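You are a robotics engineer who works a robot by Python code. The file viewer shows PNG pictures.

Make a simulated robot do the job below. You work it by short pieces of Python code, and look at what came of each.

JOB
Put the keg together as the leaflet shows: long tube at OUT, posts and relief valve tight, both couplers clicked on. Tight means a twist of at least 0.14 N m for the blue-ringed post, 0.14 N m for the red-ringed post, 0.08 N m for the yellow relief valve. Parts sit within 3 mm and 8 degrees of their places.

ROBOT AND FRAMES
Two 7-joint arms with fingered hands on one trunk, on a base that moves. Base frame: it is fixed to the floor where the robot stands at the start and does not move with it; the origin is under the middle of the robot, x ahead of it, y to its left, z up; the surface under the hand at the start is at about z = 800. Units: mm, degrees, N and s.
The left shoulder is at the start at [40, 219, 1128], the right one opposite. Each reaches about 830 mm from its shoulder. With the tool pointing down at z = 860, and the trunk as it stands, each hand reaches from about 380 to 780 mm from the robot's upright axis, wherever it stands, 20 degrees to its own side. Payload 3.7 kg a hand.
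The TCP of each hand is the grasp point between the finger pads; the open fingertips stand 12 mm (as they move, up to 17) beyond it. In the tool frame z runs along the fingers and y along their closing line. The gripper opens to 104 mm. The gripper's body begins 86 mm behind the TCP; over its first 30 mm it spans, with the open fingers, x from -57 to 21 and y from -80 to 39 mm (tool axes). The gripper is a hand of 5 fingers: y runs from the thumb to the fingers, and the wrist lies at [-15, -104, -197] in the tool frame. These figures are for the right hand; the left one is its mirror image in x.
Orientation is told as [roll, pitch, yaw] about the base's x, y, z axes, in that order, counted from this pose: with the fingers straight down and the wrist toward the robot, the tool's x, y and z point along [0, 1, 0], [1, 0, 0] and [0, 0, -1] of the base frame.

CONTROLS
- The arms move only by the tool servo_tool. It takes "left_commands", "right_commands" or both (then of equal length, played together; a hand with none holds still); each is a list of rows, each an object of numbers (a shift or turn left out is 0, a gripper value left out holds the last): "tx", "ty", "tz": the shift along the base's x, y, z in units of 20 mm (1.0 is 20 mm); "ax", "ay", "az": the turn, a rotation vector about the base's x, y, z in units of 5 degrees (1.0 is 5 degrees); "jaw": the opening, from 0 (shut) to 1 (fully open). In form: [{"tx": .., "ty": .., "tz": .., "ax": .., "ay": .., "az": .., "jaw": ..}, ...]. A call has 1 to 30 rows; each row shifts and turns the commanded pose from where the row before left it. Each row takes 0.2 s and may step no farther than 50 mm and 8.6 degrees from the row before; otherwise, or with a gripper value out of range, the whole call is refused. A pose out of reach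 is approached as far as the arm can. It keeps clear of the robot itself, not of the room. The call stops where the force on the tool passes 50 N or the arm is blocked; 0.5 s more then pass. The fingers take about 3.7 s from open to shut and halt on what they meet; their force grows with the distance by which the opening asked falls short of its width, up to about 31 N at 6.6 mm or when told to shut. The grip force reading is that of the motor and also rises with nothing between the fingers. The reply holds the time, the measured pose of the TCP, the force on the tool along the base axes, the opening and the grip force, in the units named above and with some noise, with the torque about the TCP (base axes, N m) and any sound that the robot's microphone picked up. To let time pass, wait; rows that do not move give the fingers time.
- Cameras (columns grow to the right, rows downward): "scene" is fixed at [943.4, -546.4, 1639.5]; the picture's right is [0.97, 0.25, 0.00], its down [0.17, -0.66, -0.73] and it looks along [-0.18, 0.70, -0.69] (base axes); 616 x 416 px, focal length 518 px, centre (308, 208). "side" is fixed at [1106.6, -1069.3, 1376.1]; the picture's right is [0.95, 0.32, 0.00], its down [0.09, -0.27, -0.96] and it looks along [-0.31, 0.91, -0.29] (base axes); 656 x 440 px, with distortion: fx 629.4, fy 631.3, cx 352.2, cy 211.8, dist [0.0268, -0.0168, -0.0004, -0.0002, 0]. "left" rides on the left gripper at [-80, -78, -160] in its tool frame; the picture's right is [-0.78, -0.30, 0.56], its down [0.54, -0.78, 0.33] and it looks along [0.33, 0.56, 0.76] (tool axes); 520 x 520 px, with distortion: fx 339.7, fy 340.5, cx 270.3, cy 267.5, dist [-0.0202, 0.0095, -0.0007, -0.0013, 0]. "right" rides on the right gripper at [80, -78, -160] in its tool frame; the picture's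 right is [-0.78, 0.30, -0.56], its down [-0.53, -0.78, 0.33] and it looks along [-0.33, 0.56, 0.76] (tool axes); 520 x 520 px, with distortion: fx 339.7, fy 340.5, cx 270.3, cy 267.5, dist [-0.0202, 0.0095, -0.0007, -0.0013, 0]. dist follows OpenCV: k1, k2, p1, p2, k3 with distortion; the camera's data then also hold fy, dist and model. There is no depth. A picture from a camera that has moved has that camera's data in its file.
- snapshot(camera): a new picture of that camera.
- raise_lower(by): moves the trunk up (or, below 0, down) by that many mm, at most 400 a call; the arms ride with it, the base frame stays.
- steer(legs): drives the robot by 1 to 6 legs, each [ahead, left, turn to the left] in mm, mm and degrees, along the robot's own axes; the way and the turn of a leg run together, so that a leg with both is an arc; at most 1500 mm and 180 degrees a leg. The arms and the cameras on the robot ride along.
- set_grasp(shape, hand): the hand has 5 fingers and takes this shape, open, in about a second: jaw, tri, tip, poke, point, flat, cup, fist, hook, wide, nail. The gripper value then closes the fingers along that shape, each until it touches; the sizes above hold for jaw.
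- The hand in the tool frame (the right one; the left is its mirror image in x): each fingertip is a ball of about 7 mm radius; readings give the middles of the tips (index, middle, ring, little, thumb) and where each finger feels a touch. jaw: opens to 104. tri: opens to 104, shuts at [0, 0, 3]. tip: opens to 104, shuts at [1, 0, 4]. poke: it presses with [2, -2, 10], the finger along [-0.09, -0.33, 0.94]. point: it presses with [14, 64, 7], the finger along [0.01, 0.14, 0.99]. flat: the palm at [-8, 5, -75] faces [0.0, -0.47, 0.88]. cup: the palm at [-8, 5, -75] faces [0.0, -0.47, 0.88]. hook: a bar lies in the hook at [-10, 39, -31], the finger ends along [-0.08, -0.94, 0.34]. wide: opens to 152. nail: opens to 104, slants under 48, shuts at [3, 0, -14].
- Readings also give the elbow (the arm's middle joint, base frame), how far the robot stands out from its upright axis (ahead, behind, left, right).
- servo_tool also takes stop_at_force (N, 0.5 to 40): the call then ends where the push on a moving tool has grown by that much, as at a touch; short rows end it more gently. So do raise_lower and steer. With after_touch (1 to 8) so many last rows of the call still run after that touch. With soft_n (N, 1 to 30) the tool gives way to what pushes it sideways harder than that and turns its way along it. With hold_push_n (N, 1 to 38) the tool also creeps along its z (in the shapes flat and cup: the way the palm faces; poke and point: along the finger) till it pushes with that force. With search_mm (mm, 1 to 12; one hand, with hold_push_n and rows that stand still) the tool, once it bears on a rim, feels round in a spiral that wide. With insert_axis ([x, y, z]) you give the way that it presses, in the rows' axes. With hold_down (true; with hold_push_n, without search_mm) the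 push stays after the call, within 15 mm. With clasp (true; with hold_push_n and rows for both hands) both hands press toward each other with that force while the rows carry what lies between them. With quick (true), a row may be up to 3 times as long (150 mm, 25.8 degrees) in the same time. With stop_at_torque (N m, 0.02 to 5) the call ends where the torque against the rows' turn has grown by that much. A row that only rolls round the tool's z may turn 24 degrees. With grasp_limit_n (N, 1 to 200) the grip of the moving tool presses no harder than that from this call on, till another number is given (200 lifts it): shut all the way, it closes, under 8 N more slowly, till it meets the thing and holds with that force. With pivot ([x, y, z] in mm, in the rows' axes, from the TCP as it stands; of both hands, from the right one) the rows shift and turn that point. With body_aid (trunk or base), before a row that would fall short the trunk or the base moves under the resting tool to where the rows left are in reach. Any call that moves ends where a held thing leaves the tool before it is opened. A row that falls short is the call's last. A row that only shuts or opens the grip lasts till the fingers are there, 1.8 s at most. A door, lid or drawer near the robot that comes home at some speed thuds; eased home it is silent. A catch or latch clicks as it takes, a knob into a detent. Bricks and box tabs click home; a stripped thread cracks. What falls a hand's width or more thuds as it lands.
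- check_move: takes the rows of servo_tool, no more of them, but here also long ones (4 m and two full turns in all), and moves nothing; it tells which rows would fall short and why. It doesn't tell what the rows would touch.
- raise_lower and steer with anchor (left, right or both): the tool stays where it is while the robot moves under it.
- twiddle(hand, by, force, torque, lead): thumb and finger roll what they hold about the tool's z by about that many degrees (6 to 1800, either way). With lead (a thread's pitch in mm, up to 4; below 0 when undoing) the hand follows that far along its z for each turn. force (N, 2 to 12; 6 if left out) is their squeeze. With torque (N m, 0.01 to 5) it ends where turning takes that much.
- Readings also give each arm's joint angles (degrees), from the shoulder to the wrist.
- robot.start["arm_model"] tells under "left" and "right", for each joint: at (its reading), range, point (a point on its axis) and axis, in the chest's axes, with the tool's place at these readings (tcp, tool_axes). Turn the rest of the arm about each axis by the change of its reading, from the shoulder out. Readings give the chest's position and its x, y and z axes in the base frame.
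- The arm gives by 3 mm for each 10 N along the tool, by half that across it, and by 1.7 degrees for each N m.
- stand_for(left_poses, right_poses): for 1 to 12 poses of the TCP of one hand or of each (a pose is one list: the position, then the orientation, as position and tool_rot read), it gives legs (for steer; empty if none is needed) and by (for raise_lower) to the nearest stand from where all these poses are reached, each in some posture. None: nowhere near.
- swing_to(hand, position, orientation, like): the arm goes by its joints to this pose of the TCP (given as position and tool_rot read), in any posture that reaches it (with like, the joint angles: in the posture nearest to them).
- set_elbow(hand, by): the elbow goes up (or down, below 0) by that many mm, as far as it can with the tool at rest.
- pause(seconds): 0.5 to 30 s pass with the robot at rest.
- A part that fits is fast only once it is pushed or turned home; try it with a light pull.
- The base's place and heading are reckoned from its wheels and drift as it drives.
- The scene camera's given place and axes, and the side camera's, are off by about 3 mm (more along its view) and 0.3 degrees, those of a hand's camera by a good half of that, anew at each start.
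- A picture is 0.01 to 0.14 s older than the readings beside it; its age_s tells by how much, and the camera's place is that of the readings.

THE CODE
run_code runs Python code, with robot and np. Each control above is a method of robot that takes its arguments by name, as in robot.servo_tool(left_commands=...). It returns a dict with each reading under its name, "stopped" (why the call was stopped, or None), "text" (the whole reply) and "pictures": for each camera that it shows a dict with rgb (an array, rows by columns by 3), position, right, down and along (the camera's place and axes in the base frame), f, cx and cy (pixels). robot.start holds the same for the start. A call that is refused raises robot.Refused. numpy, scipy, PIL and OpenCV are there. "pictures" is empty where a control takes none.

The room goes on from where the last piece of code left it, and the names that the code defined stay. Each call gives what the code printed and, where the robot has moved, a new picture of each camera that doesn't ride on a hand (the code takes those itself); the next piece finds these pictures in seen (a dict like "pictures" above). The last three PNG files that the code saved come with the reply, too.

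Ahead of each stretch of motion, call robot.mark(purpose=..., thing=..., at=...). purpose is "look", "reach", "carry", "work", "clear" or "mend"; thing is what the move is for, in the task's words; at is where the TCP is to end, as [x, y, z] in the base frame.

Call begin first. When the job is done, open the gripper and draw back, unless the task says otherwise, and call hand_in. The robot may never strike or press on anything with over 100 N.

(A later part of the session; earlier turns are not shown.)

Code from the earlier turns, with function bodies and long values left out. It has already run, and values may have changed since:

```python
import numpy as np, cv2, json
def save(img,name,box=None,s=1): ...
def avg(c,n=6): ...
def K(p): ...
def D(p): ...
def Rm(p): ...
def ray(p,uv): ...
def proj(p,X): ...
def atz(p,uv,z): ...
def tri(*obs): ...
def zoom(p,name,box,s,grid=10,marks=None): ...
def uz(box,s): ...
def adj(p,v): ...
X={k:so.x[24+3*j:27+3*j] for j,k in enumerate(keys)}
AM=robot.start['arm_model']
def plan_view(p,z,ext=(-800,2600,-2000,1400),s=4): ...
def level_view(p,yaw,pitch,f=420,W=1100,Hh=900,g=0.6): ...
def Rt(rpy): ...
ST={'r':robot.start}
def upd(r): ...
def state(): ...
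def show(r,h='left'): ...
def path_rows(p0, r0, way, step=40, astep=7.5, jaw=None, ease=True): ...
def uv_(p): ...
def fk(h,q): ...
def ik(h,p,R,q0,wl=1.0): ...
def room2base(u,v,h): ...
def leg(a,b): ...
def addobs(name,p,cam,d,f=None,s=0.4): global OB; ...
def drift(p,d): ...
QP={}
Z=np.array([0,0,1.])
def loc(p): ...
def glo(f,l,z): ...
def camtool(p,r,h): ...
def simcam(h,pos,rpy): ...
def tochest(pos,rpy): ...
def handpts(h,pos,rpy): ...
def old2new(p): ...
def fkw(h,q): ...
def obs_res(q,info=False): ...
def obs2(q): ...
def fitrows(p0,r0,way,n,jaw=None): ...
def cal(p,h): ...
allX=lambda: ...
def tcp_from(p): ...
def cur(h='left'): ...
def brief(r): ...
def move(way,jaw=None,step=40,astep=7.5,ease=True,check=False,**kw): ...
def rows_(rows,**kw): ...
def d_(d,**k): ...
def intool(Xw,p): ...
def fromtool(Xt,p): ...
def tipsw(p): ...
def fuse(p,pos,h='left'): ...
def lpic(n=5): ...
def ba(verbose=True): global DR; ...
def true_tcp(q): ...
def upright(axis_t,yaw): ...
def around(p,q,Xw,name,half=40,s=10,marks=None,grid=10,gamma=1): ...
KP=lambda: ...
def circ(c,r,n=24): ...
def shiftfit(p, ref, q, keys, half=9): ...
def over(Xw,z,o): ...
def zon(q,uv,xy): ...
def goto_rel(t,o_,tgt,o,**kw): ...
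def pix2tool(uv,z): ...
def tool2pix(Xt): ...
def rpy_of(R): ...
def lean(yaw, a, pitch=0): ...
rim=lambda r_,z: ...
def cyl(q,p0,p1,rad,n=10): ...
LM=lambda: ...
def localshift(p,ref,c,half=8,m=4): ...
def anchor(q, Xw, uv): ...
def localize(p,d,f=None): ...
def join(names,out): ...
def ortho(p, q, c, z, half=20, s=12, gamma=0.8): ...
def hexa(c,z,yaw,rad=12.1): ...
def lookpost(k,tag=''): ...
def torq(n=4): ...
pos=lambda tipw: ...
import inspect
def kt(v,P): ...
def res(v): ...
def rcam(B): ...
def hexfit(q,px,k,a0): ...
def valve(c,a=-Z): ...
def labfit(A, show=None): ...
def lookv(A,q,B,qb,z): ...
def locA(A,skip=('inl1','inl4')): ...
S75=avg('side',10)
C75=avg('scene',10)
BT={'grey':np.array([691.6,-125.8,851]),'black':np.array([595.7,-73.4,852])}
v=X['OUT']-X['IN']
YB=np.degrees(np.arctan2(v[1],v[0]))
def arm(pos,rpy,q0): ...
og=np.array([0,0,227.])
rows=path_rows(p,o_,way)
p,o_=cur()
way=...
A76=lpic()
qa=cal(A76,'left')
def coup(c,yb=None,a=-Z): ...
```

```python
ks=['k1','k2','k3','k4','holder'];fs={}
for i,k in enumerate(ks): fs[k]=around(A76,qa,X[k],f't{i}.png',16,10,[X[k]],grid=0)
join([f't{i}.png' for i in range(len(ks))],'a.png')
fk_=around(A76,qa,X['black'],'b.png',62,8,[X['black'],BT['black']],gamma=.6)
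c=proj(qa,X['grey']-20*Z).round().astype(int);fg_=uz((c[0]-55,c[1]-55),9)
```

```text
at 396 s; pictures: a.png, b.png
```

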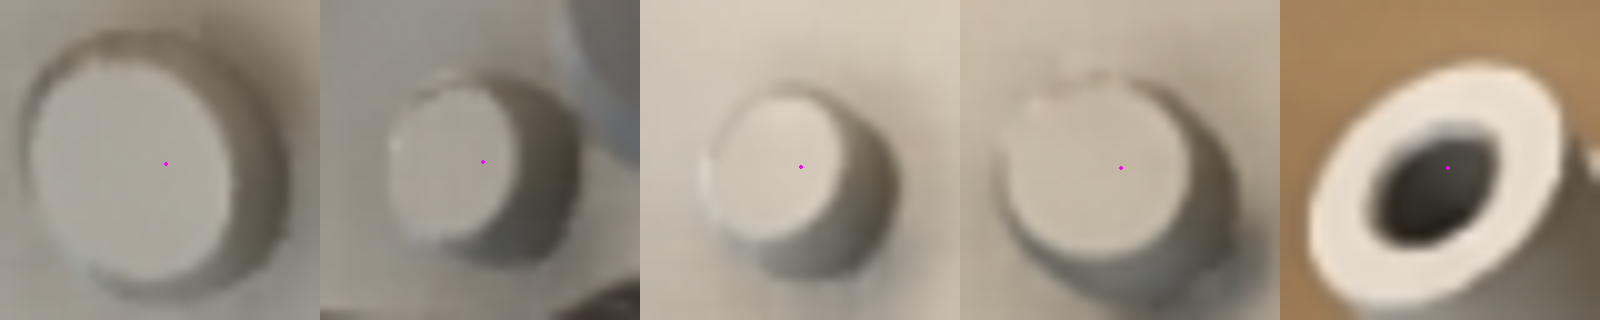

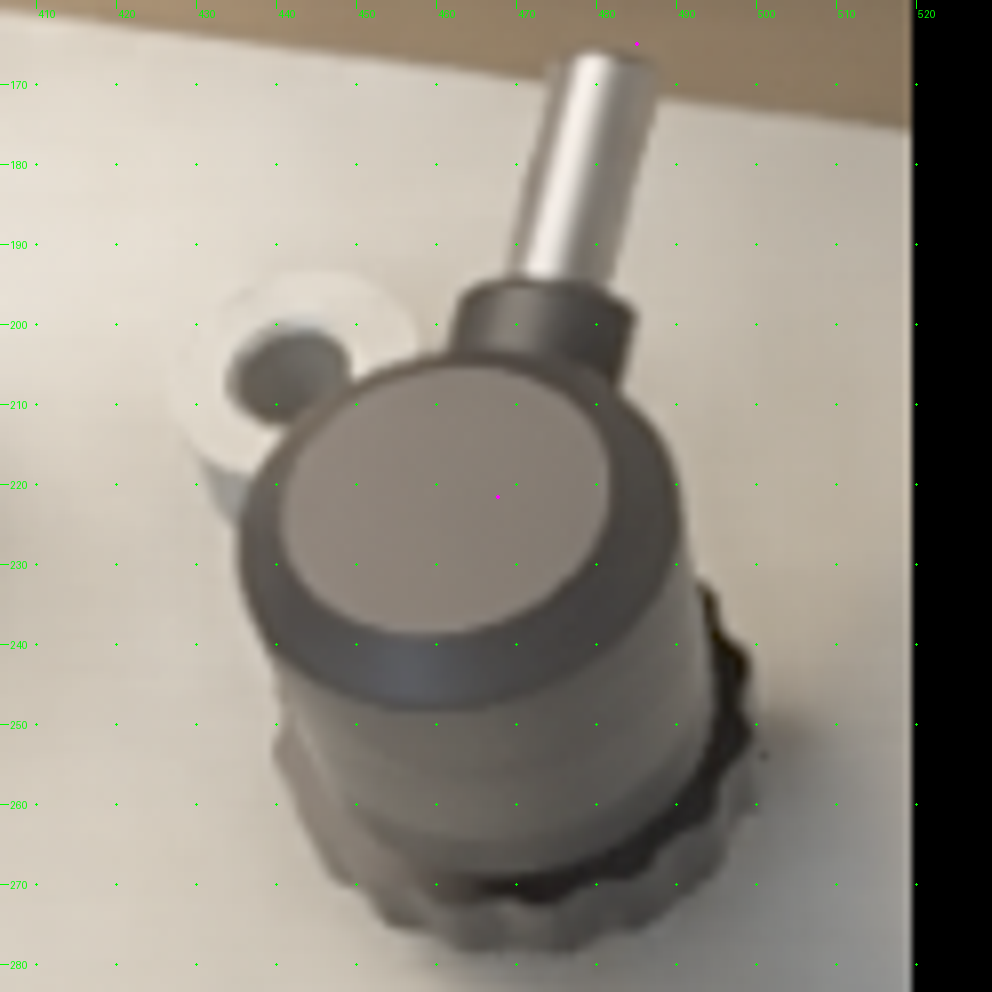

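```python
ob={'k1':fs['k1'](132,168),'k2':fs['k2'](453-320,164),'k3':fs['k3'](775-640,168),'k4':fs['k4'](1098-960,170),'holder':fs['holder'](1435-1280,185)}
q76=localize(A76,ob);t,o_=true_tcp(q76);print(t,o_,cur()[0])
def fz(q,k,half=24,s=16):
    c=proj(q,X[k]+[-10,0,-25]).round().astype(int);return uz((c[0]-half,c[1]-half),s)
sg,cg,sb,cb=fz(QP['side0'],'grey'),fz(QP['scene0'],'grey'),fz(QP['side0'],'black'),fz(QP['scene0'],'black')
G=tri((q76,fg_(356,455)),(QP['side0'],sg(468,213)),(QP['scene0'],cg(1234-768,294)));print(G)
Bk=tri((q76,fk_(445,499)),(QP['side0'],sb(462,207)),(QP['scene0'],cb(1218-768,295)));print(Bk)
gt=tri((q76,fg_(740,80)),(QP['side0'],sg(243,140)),(QP['scene0'],cg(995-768,115)));bt=tri((q76,fk_(606,72)),(QP['side0'],sb(178,198)),(QP['scene0'],cb(915-768,232)));print(gt,bt)
for a,b in((G,gt),(Bk,bt)):
    v=b[0]-a[0];print(np.degrees(np.arctan2(v[1],v[0]))%360,v)
around(A76,q76,G[0]-20*Z,'t1.png',50,8,coup(G[0]),gamma=.8);around(A76,q76,Bk[0],'t2.png',55,7,coup(Bk[0]),gamma=.6);join(['t1.png','t2.png'],'a.png')
```

```text
loc [ 1.24 -0.36 -0.63 -0.   -0.07  0.09] res 0.9
[ 725.67102537 -139.0890848   888.22873221] [   0.00723019   -0.27445784 -133.01763124] [ 726.88253756 -140.28394587  888.83110585]
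(array([ 725.6, -140.8,  857.4]), [[-0.1, 0.1], [-0.0, 0.1], [-0.0, -0.1]])
(array([634.2, -73.7, 857.7]), [[-0.1, 0.3], [-0.0, 0.0], [-0.0, -0.1]])
(array([ 691.7, -125.5,  852.5]), [[-0.5, 0.4], [0.1, 0.3], [-0.2, -0.4]]) (array([596.4, -73.3, 852.3]), [[0.5, -1.4], [0.2, 0.0], [0.2, 0.2]])
155.709037591649 [-33.9  15.3  -4.9]
179.39371808448263 [-37.8   0.4  -5.4]
at 396 s; pictures: a.png
```

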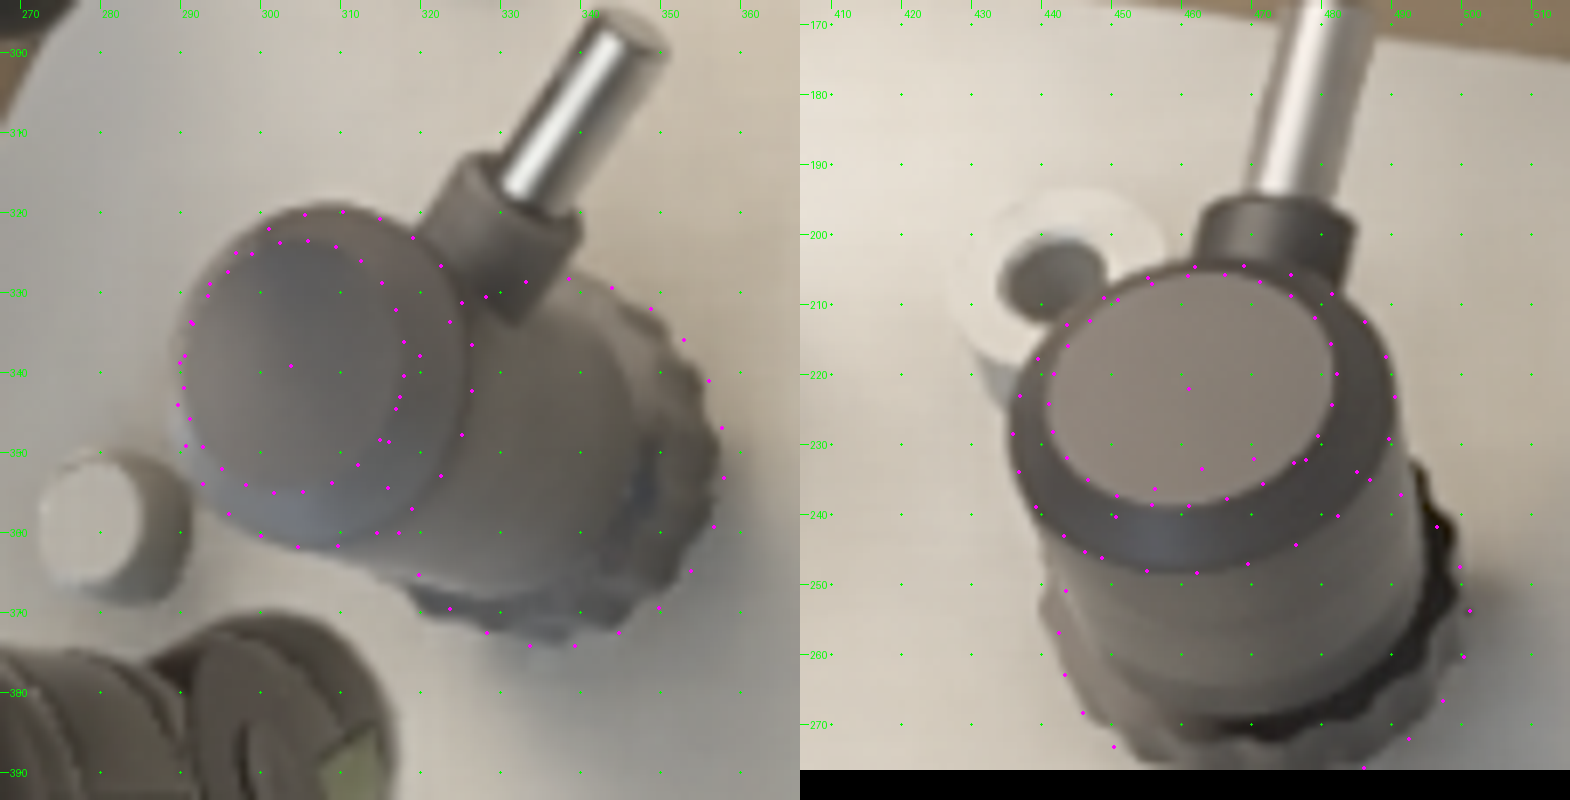

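```python
X['grey']=G[0];X['black']=np.array([634.2,-73.7,857.5]);BT={'grey':gt[0],'black':bt[0]};YC={'grey':155.7,'black':179.6}
tgt=np.r_[(X['grey']-Rt(og)@np.array([-.6,-1.5,0]))[:2],838]
r=goto_rel(t,o_,tgt,og,step=8,stop_at_force=3)
A77=lpic();qa=cal(A77,'left')
GT=np.array([-.6,-1.5,-19.4])
def ctool(c,a=Z): return tool2pix(coup(np.array(c,float),a=np.array(a,float)))
zoom((255*(A77['rgb']/255.)**.6).astype(np.uint8),'a.png',(215,250,365,420),7,marks=ctool(GT))
print(intool(X['grey'],A77))
S77=avg('side',6);around(S77,QP['side0'],X['grey']-15*Z,'b.png',32,12)
```

```text
t 398.3 stop None tcp [ 724.7 -144.   837.7] [   0.06    0.17 -133.  ] F [0.1, -0.1, 0.0] T [0.04, 0.04, 0.01] gap 45.0 grip 0.0 tips [0.3, 31.3, 3.5] [-0.5, -32.2, 3.2] q [53.7, 47.6, -75.0, 97.6, 29.2, -91.7, 107.9] elbow [-305.  507. 1093.] ["left joints allow a turn about the tool's z of: [80.0, -90.0]"]
[ -1.21379862  -3.60952284 -19.76151013]
at 398 s; pictures: scene, side, a.png, b.png
```

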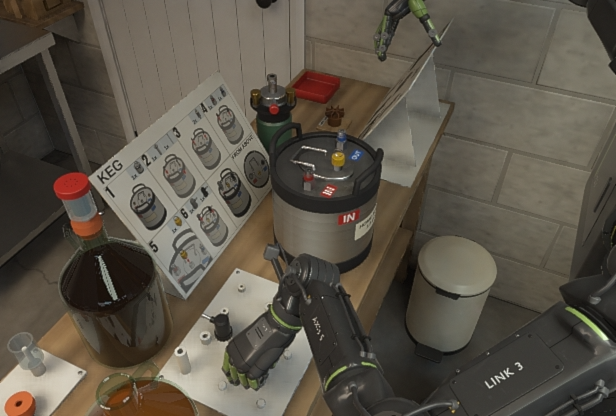

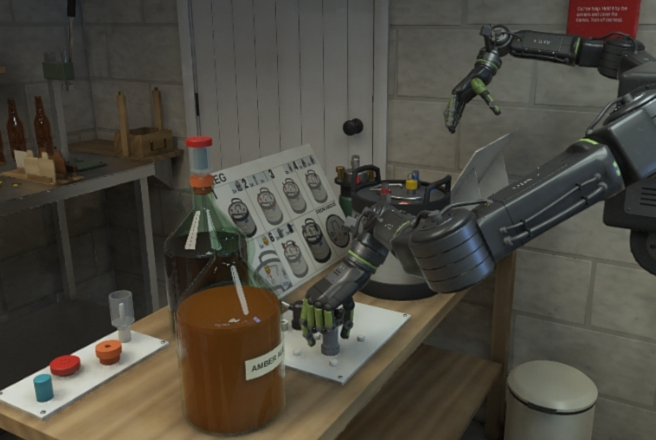

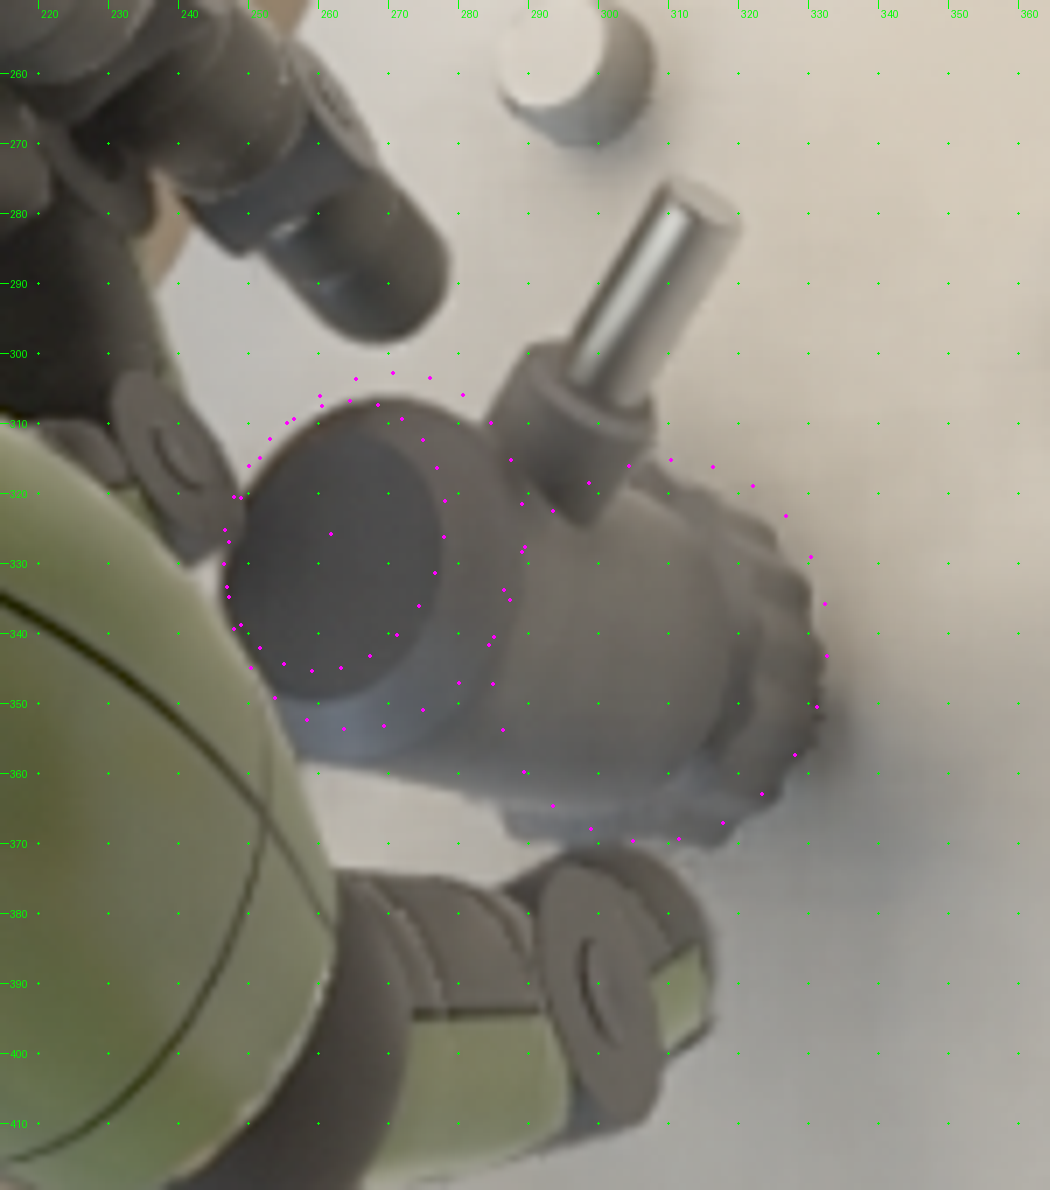

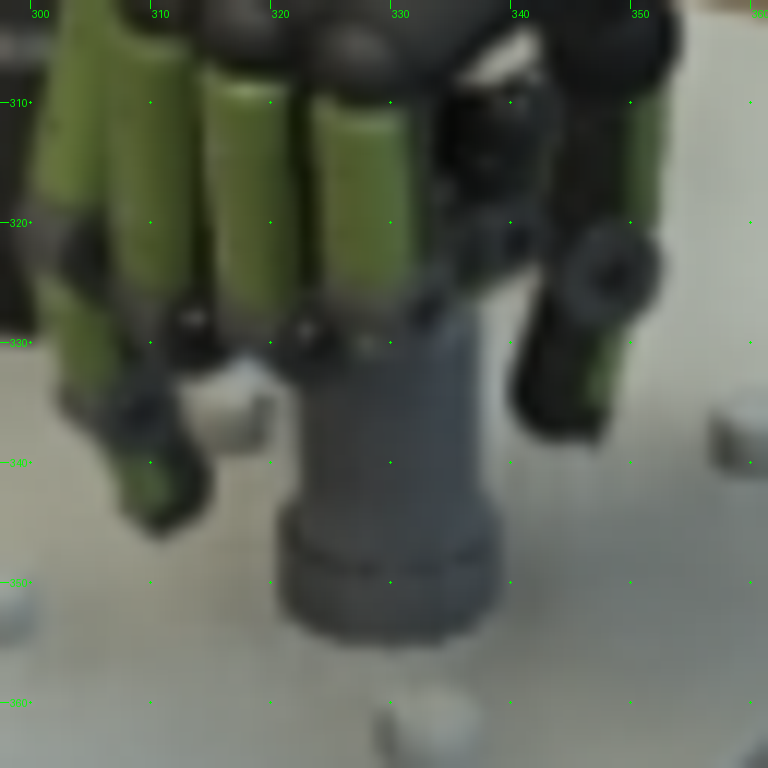

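```python
ct=pix2tool((261.3,330.2),-19.6);print(ct)
d=Rt(og)@np.r_[(ct-np.array([-.6,-1.8,0]))[:2],0]
r=rows_([d_(d,jaw=.33),dict(jaw=0),{},{}],grasp_limit_n=12)
A78=lpic()
assert 16<r['left_finger_gap']<29
robot.mark(purpose='carry',thing='grey coupler',at=np.r_[X['IN'][:2],1057].round(1).tolist())
r=rows_([dict(tz=.2),dict(tz=.4),dict(tz=.6),dict(tz=.6)])
A79=lpic();S79=avg('side',8);C79=avg('scene',8)
GT=np.array([-.6,-1.8,-19.6])
zoom((255*(A78['rgb']/255.)**.6).astype(np.uint8),'t1.png',(235,265,345,385),7,marks=ctool(GT));zoom((255*(A79['rgb']/255.)**.6).astype(np.uint8),'t2.png',(235,265,345,385),7,marks=ctool(GT));join(['t1.png','t2.png'],'a.png')
cw=fromtool(coup(GT,a=Z),A79)
around(S79,QP['side0'],cw[-1]-25*Z,'t1.png',26,14,cw,gamma=.7);around(C79,QP['scene0'],cw[-1]-25*Z,'t2.png',26,14,cw,gamma=.7);join(['t1.png','t2.png'],'b.png')
```

```text
[  0.37885378  -3.64624587 -19.6       ]
t 400.3 stop None tcp [ 727.4 -144.7  838.9] [   0.08    0.22 -133.02] F [-0.1, -0.3, 0.6] T [-0.06, 0.02, -0.04] gap 22.4 grip 11.5 tips [-0.4, 19.9, 4.4] [-0.4, -16.7, 2.2] q [53.5, 47.8, -75.0, 98.2, 29.1, -92.0, 108.3] elbow [-307.  507. 1091.] ['left_mean force: [0.12, -0.02, -0.14]', 'left_touch: [[-0.7, 16.3, 3.7], -, -, -, [-0.4, -11.7, 2.3]]', "left joints allow a turn about the tool's z of: [80.0, -90.0]"]
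t 401.5 stop None tcp [ 726.3 -144.2  874.5] [   0.08    0.1  -133.09] F [-0.4, -0.4, 0.2] T [0.02, 0.0, 0.03] gap 22.4 grip 12.4 tips [-0.4, 19.9, 4.4] [-0.4, -16.7, 2.2] q [57.0, 49.5, -74.2, 101.9, 32.3, -95.7, 107.1] elbow [-303.  517. 1109.] ['left_touch: [[-0.3, 16.0, 3.8], -, -, -, [-0.5, -12.3, 3.2]]', "left joints allow a turn about the tool's z of: [240.0, -90.0]"]
at 401 s; pictures: scene, side, a.png, b.png
```

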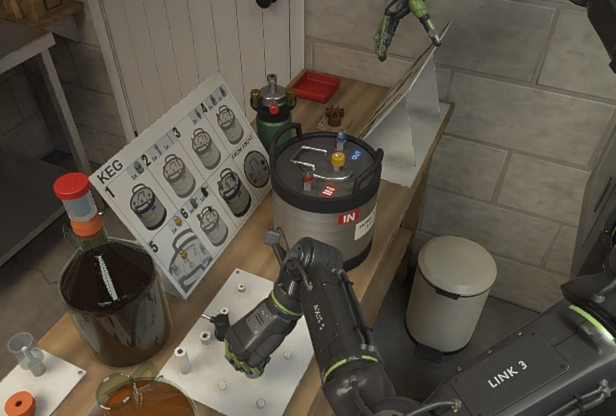

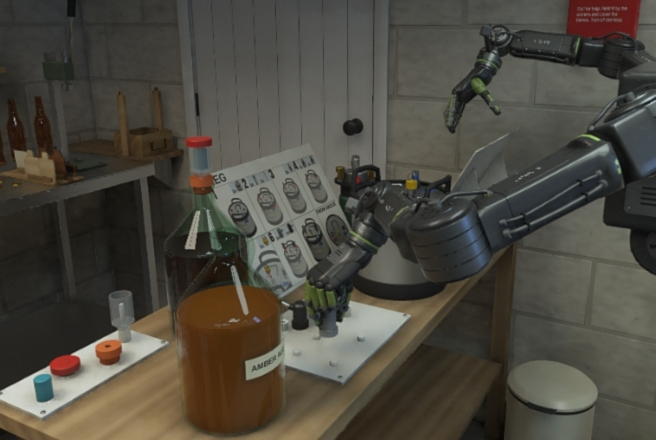

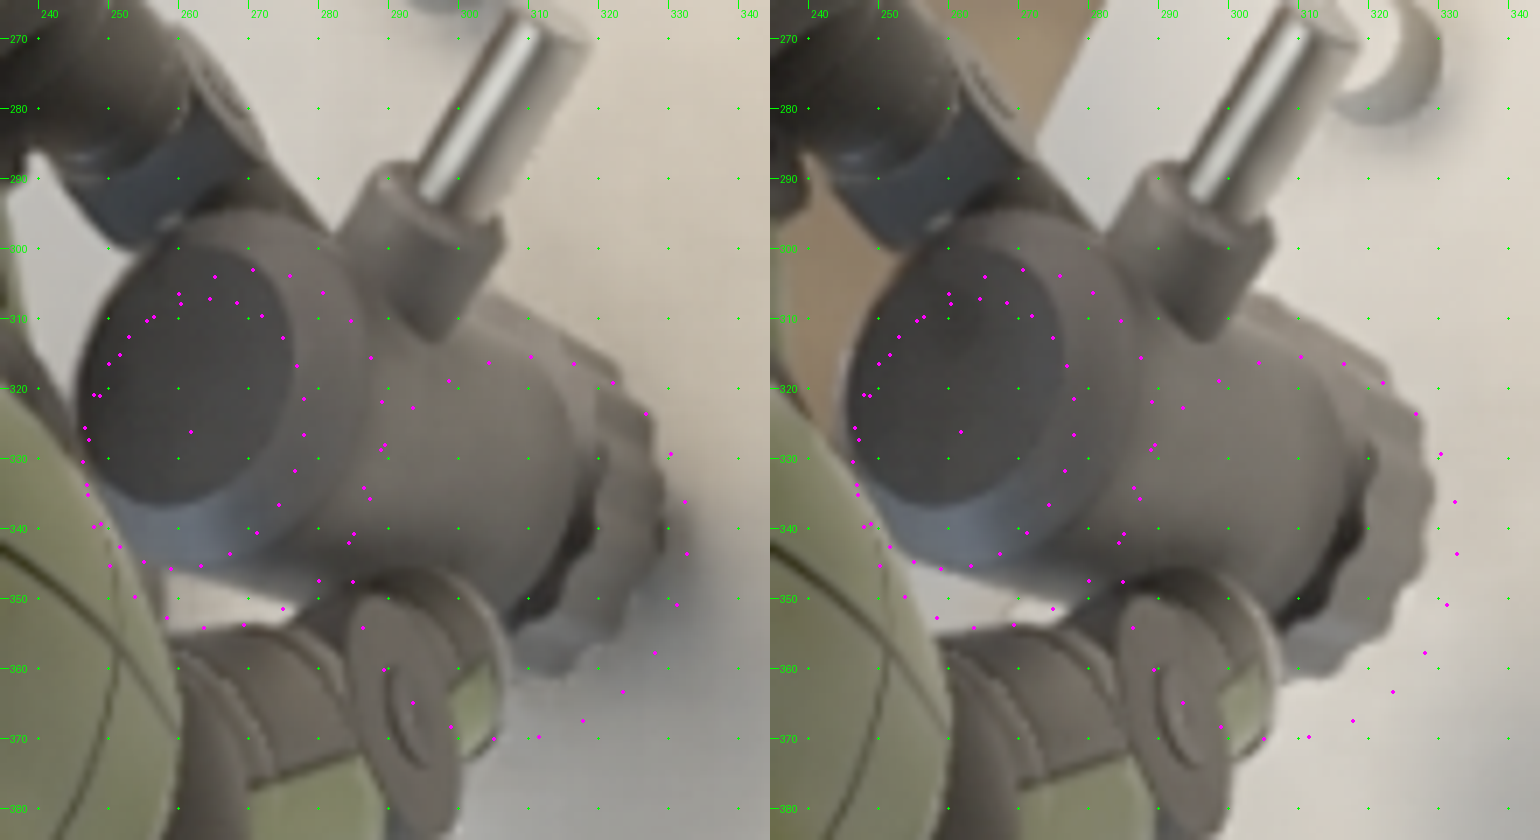

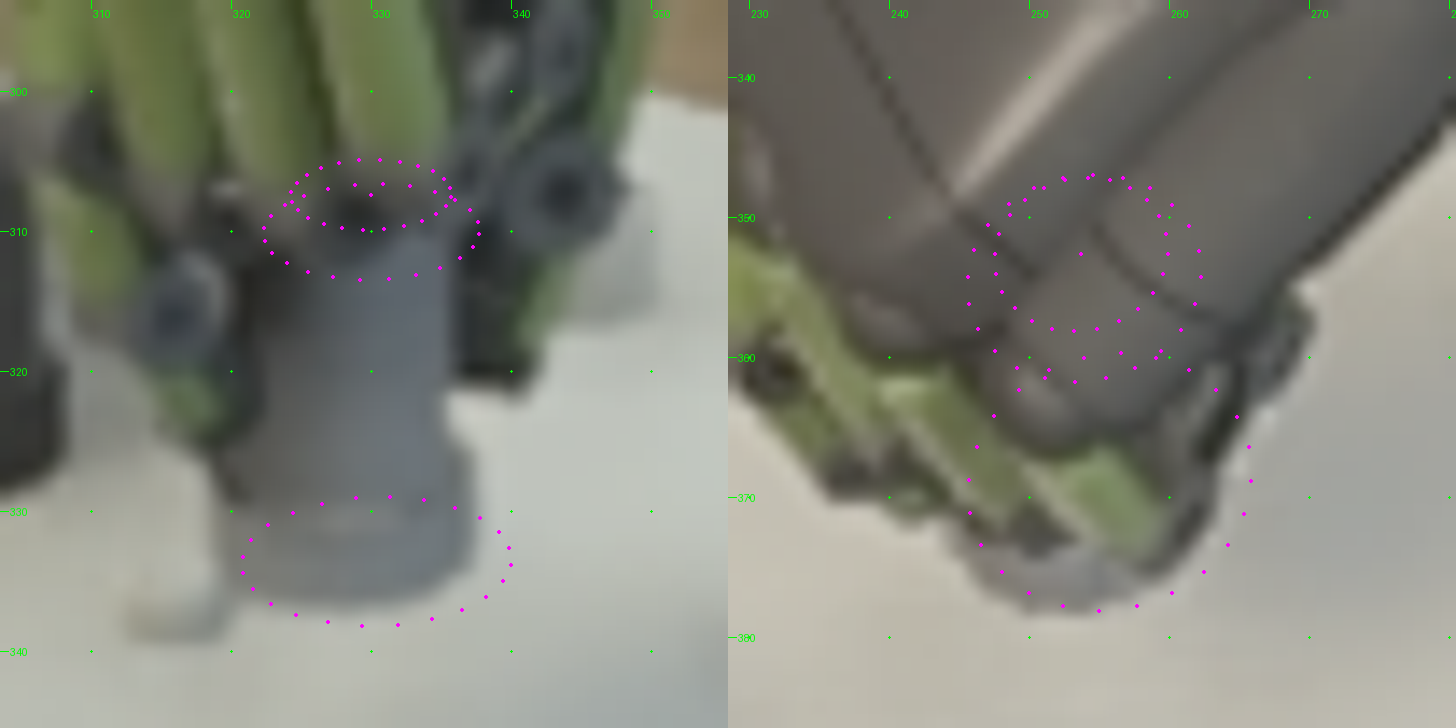

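```python
top=pix2tool((261.1,318.1),-19.0)
b1=pix2tool((329.6,335.2),31.5)-pix2tool((332.5,344.9),30.9);b2=pix2tool((313.8,361.2),31.5)-pix2tool((315.6,371.2),30.9)
bot=ct+[0,0,50.5]+(b1+b2)/2;print(top,bot,b1,b2)
bt_=pix2tool((313.3,267.7),-14);v=bt_-top;rel=np.degrees(np.arctan2(-v[0],v[1]));print('barb cw of fingers',rel)
oi=np.array([0,0,YB+rel]);GX=bot
hov=over(X['IN'],1045.4+31.5+14,oi);print(oi,hov)
p,o_=cur()
way=[(np.r_[p[:2]+[0,8],980],[0,0,212]),(glo(-10,220,1105),[0,0,172]),(glo(2,100,1112),oi),(hov,oi)]
r=move(way,step=34,check=True)
A80=lpic();B80=avg('right',6);S80=avg('side',6);C80=avg('scene',6);qb=rcam(B80)
q,t,o_=locA(A80,())
def lookc(A,q,B,qb,S,c,k,a=-Z):
    cw=coup(c,a=a);pt=np.r_[X[k][:2],1045.3];ex=[pt]+circ(pt,8,12)
    zoom((255*(A['rgb']/255.)**.55).astype(np.uint8),'a.png',(225,250,385,410),6,marks=proj(q,cw+ex))
    around(B,qb,pt+22*Z,'t1.png',42,10,cw+ex,gamma=.55);around(S,QP['side0'],pt+15*Z,'t2.png',26,16,cw+ex,gamma=.55);join(['t1.png','t2.png'],'b.png')
lookc(A80,q,B80,qb,S80,t+Rt(o_)@top,'IN',Rt(o_)@(bot-top))
```

```text
[ -1.3654449   2.7487861 -19.       ] [-0.42917157  2.58474898 31.5       ] [-0.58172536  6.38466708  0.6       ] [-1.03432535  6.07732261  0.6       ]
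barb cw of fingers 72.07852427637118
[  0.          0.        151.2862993] [ 731.31118873  152.54007486 1090.9       ]
aim [ 731.3  152.5 1090.9] 15 t 405.0 stop None tcp [ 731.5  154.4 1091.2] [ -0.12   0.24 151.38] F [-0.8, 0.0, -0.4] T [0.03, 0.01, -0.01] gap 22.1 grip 11.8 tips [-0.4, 19.9, 4.4] [1.6, -17.2, 2.4] q [83.1, 22.5, -68.3, 95.2, 56.9, -85.0, 48.1] elbow [-198.  389. 1196.] ['left_touch: [[-0.3, 16.2, 3.6], -, -, -, [0.3, -12.0, 3.1]]', "left joints allow a turn about the tool's z of: [110.0, -120.0]"]
right shift [0.3  0.25] keg (array([0.5, 0.3]), 0.9) (array([-0.7,  4.7]), 0.76)
{'outl': [0.0, -1.1], 'inl1': [-0.1, -0.6], 'inl2': [-0.5, -0.4], 'inl3': [0.4, -1.1], 'inl4': [0.3, -1.0]}
loc [-0.01  0.43 -0.07  0.02  0.   -0.02] res 0.5
[ 730.97706527  154.08196287 1090.9646443 ] [ -0.10553562   0.25806306 151.37923461]
at 405 s; pictures: scene, side, a.png, b.png
```

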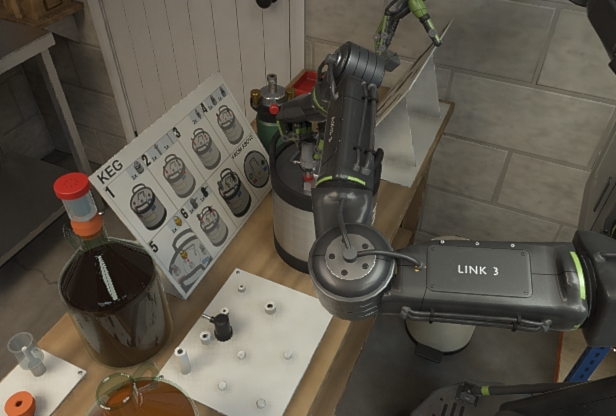

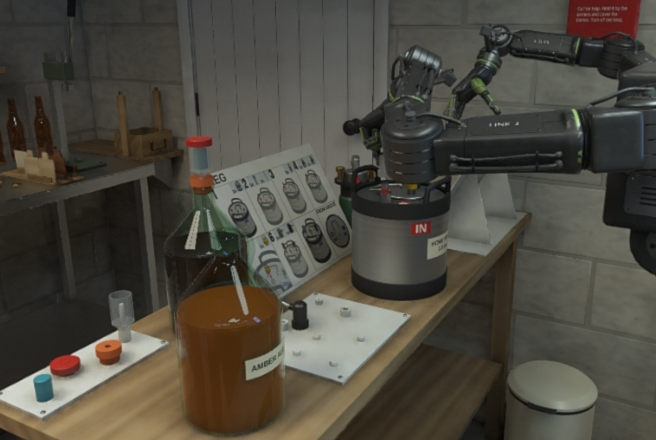

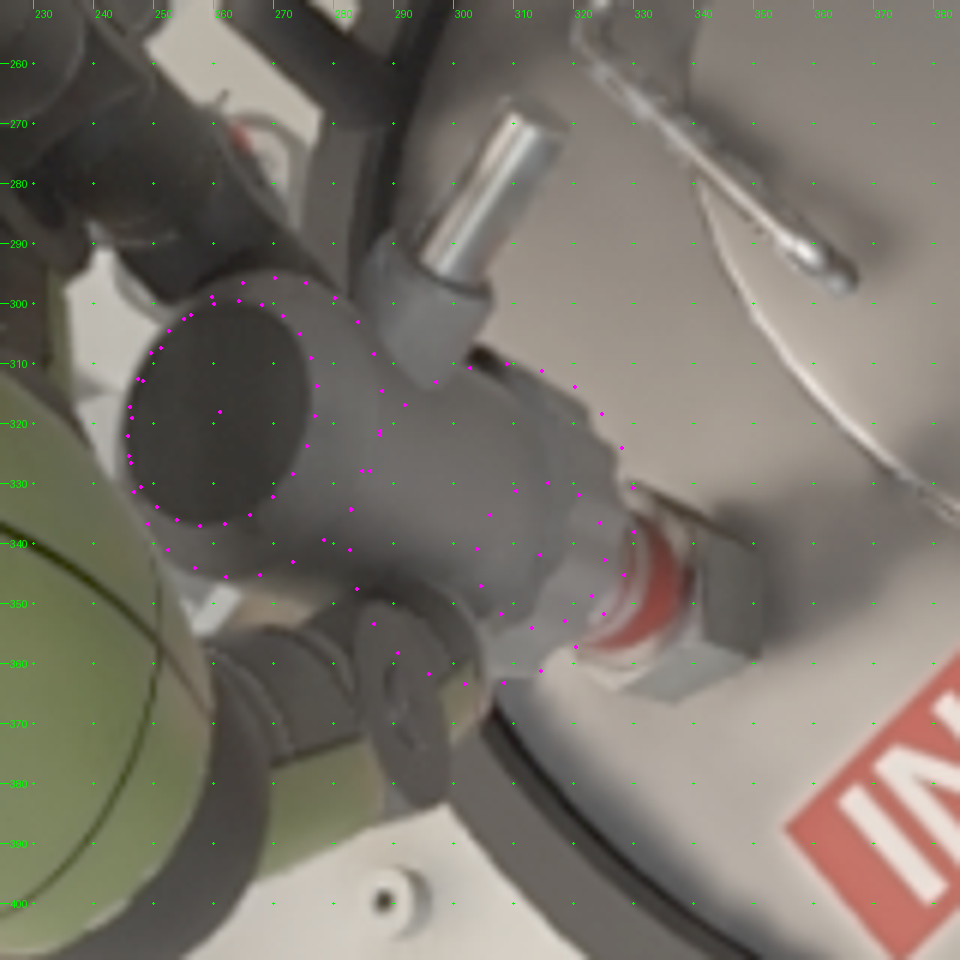

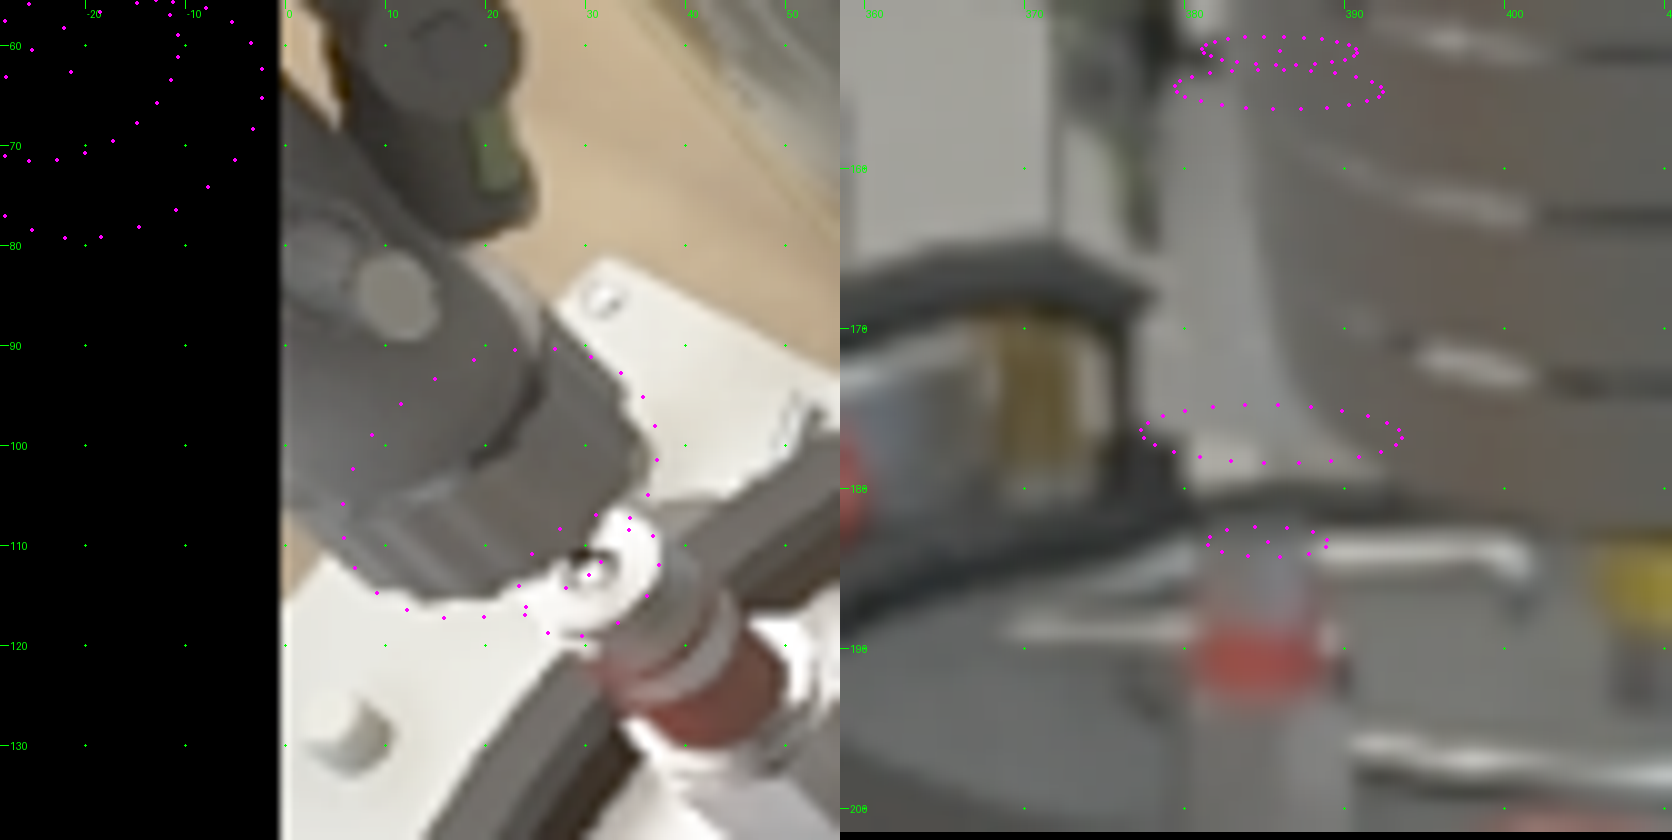

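```python
top=np.array([-1.5,2.7,-19]);bot=np.array([.3,2.6,31.3]);GX=bot
oi=upright(bot-top,YB+rel);print(oi)
tgt=over(X['IN'],1045.4+31.3+4,oi);print(tgt-t)
r=goto_rel(t,o_,tgt,oi,step=5,extra=[dict(tz=-.125)]*11,stop_at_force=3)
A81=lpic();B81=avg('right',6);S81=avg('side',6);qb=rcam(B81)
q,t,o_=locA(A81,());print('bottom',t+Rt(o_)@bot-np.r_[X['IN'][:2],0])
lookc(A81,q,B81,qb,S81,t+Rt(o_)@top,'IN',Rt(o_)@(bot-top))
```

```text
[ -2.04947144  -0.1138351  151.28833546]
[  0.21453594  -1.92138978 -10.2646443 ]
t 407.6 stop stopped in row 11 (left hand): the force on the tool changed by as much as was asked; the commanded pose now lies on the row's line, as far along as the tool got tcp [ 731.9  152.3 1070.6] [ -1.88  -0.39 151.37] F [-1.7, 1.5, -2.1] T [0.02, 0.02, 0.01] gap 22.1 grip 12.1 tips [-0.4, 19.9, 4.4] [1.6, -17.2, 2.4] q [79.8, 24.4, -68.3, 97.3, 55.1, -82.1, 49.1] elbow [-199.  395. 1178.] ['left_touch: [[0.5, 16.5, 3.8], -, -, -, [-0.2, -11.1, 3.1]]', "left joints allow a turn about the tool's z of: [120.0, -130.0]", "stopped in row 11 (left hand): the force on the tool changed by as much as was asked; the commanded pose now lies on the row's line, as far along as the tool got"]
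right shift [-0.1  0. ] keg (array([-0.3,  0.2]), 0.94) (array([0.3, 3.8]), 0.73)
{'outl': [-0.7, 0.2], 'inl1': [-1.0, -0.1], 'inl2': [-1.6, 0.5], 'inl3': [-0.9, -0.3], 'inl4': [-0.8, -0.2]}
loc [ 0.5  -0.08 -0.19  0.01 -0.01  0.03] res 0.6
[ 731.74003864  151.96330018 1069.67855201] [ -1.89706667  -0.38399271 151.39658841]
bottom [   0.37532072   -0.20340616 1038.40390364]
at 408 s; pictures: scene, side, a.png, b.png
```

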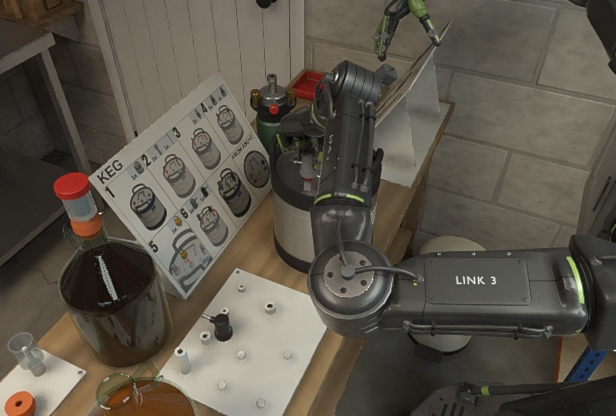

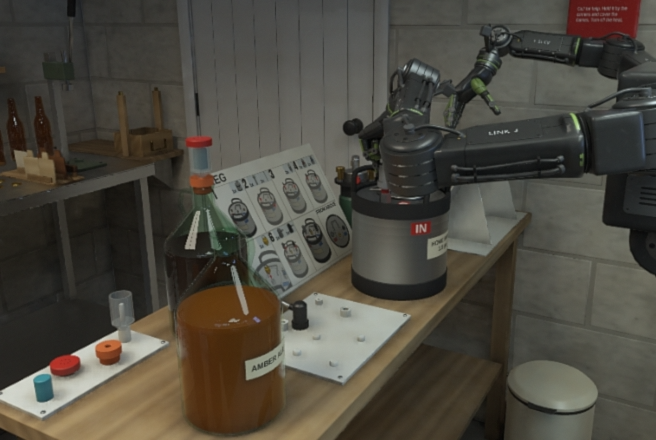

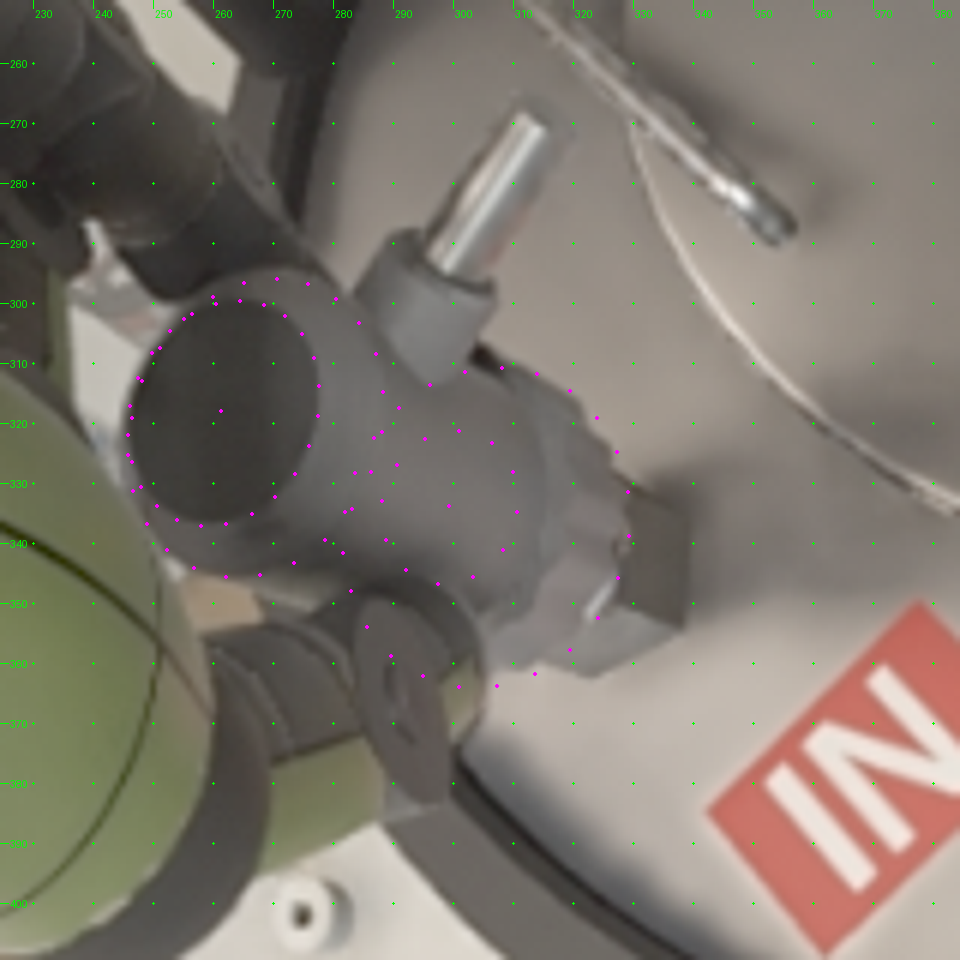

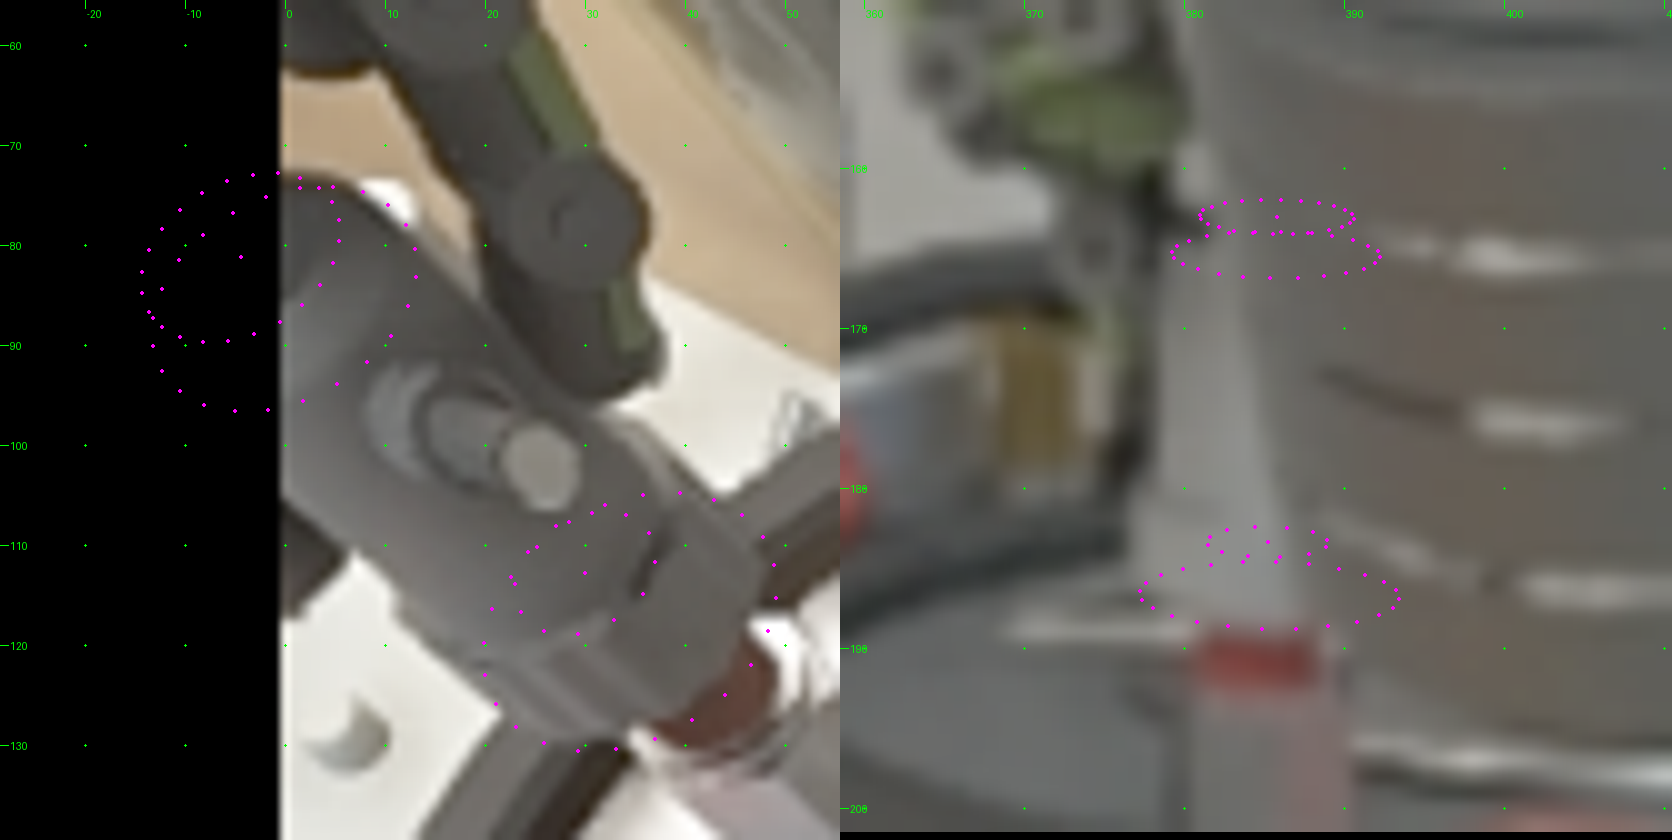

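```python
robot.mark(purpose='work',thing='grey coupler',at=over(X['IN'],1057,oi).round(1).tolist())
r=rows_([d_([-.3,.2,-1.5],jaw=0)]+[dict(tz=-.1)]*8,grasp_limit_n=22,stop_at_force=14)
A82=lpic();B82=avg('right',6);S82=avg('side',6);qb=rcam(B82)
q,t,o_=locA(A82,());print('bottom',t+Rt(o_)@bot-np.r_[X['IN'][:2],0])
lookc(A82,q,B82,qb,S82,t+Rt(o_)@top,'IN',Rt(o_)@(bot-top))
```

```text
t 409.8 stop None tcp [ 730.9  151.9 1056.2] [ -2.    -0.63 151.4 ] F [-1.3, 0.3, 5.9] T [-0.02, 0.01, 0.01] gap 21.0 grip 21.6 tips [-0.4, 19.9, 4.4] [0.9, -15.5, 2.4] q [78.2, 24.6, -68.9, 97.5, 53.6, -80.8, 49.3] elbow [-206.  398. 1169.] ['left_touch: [[0.2, 16.1, 4.2], -, -, -, [-0.1, -10.9, 2.8]]', "left joints allow a turn about the tool's z of: [120.0, -130.0]"]
right shift [0.  0.1] keg (array([0.2, 0. ]), 0.97) (array([1.3, 3.4]), 0.75)
{'outl': [-0.0, -1.4], 'inl1': [-0.2, -1.1], 'inl2': [-0.8, -0.7], 'inl3': [0.1, -1.4], 'inl4': [0.3, -1.2]}
loc [ 0.06  0.56 -0.09  0.03  0.01 -0.01] res 0.7
[ 731.6470472   151.84974505 1056.11269717] [ -1.98429925  -0.61025687 151.40483799]
bottom [   0.19643478   -0.21633944 1024.85054539]
at 410 s; pictures: scene, side, a.png, b.png
```

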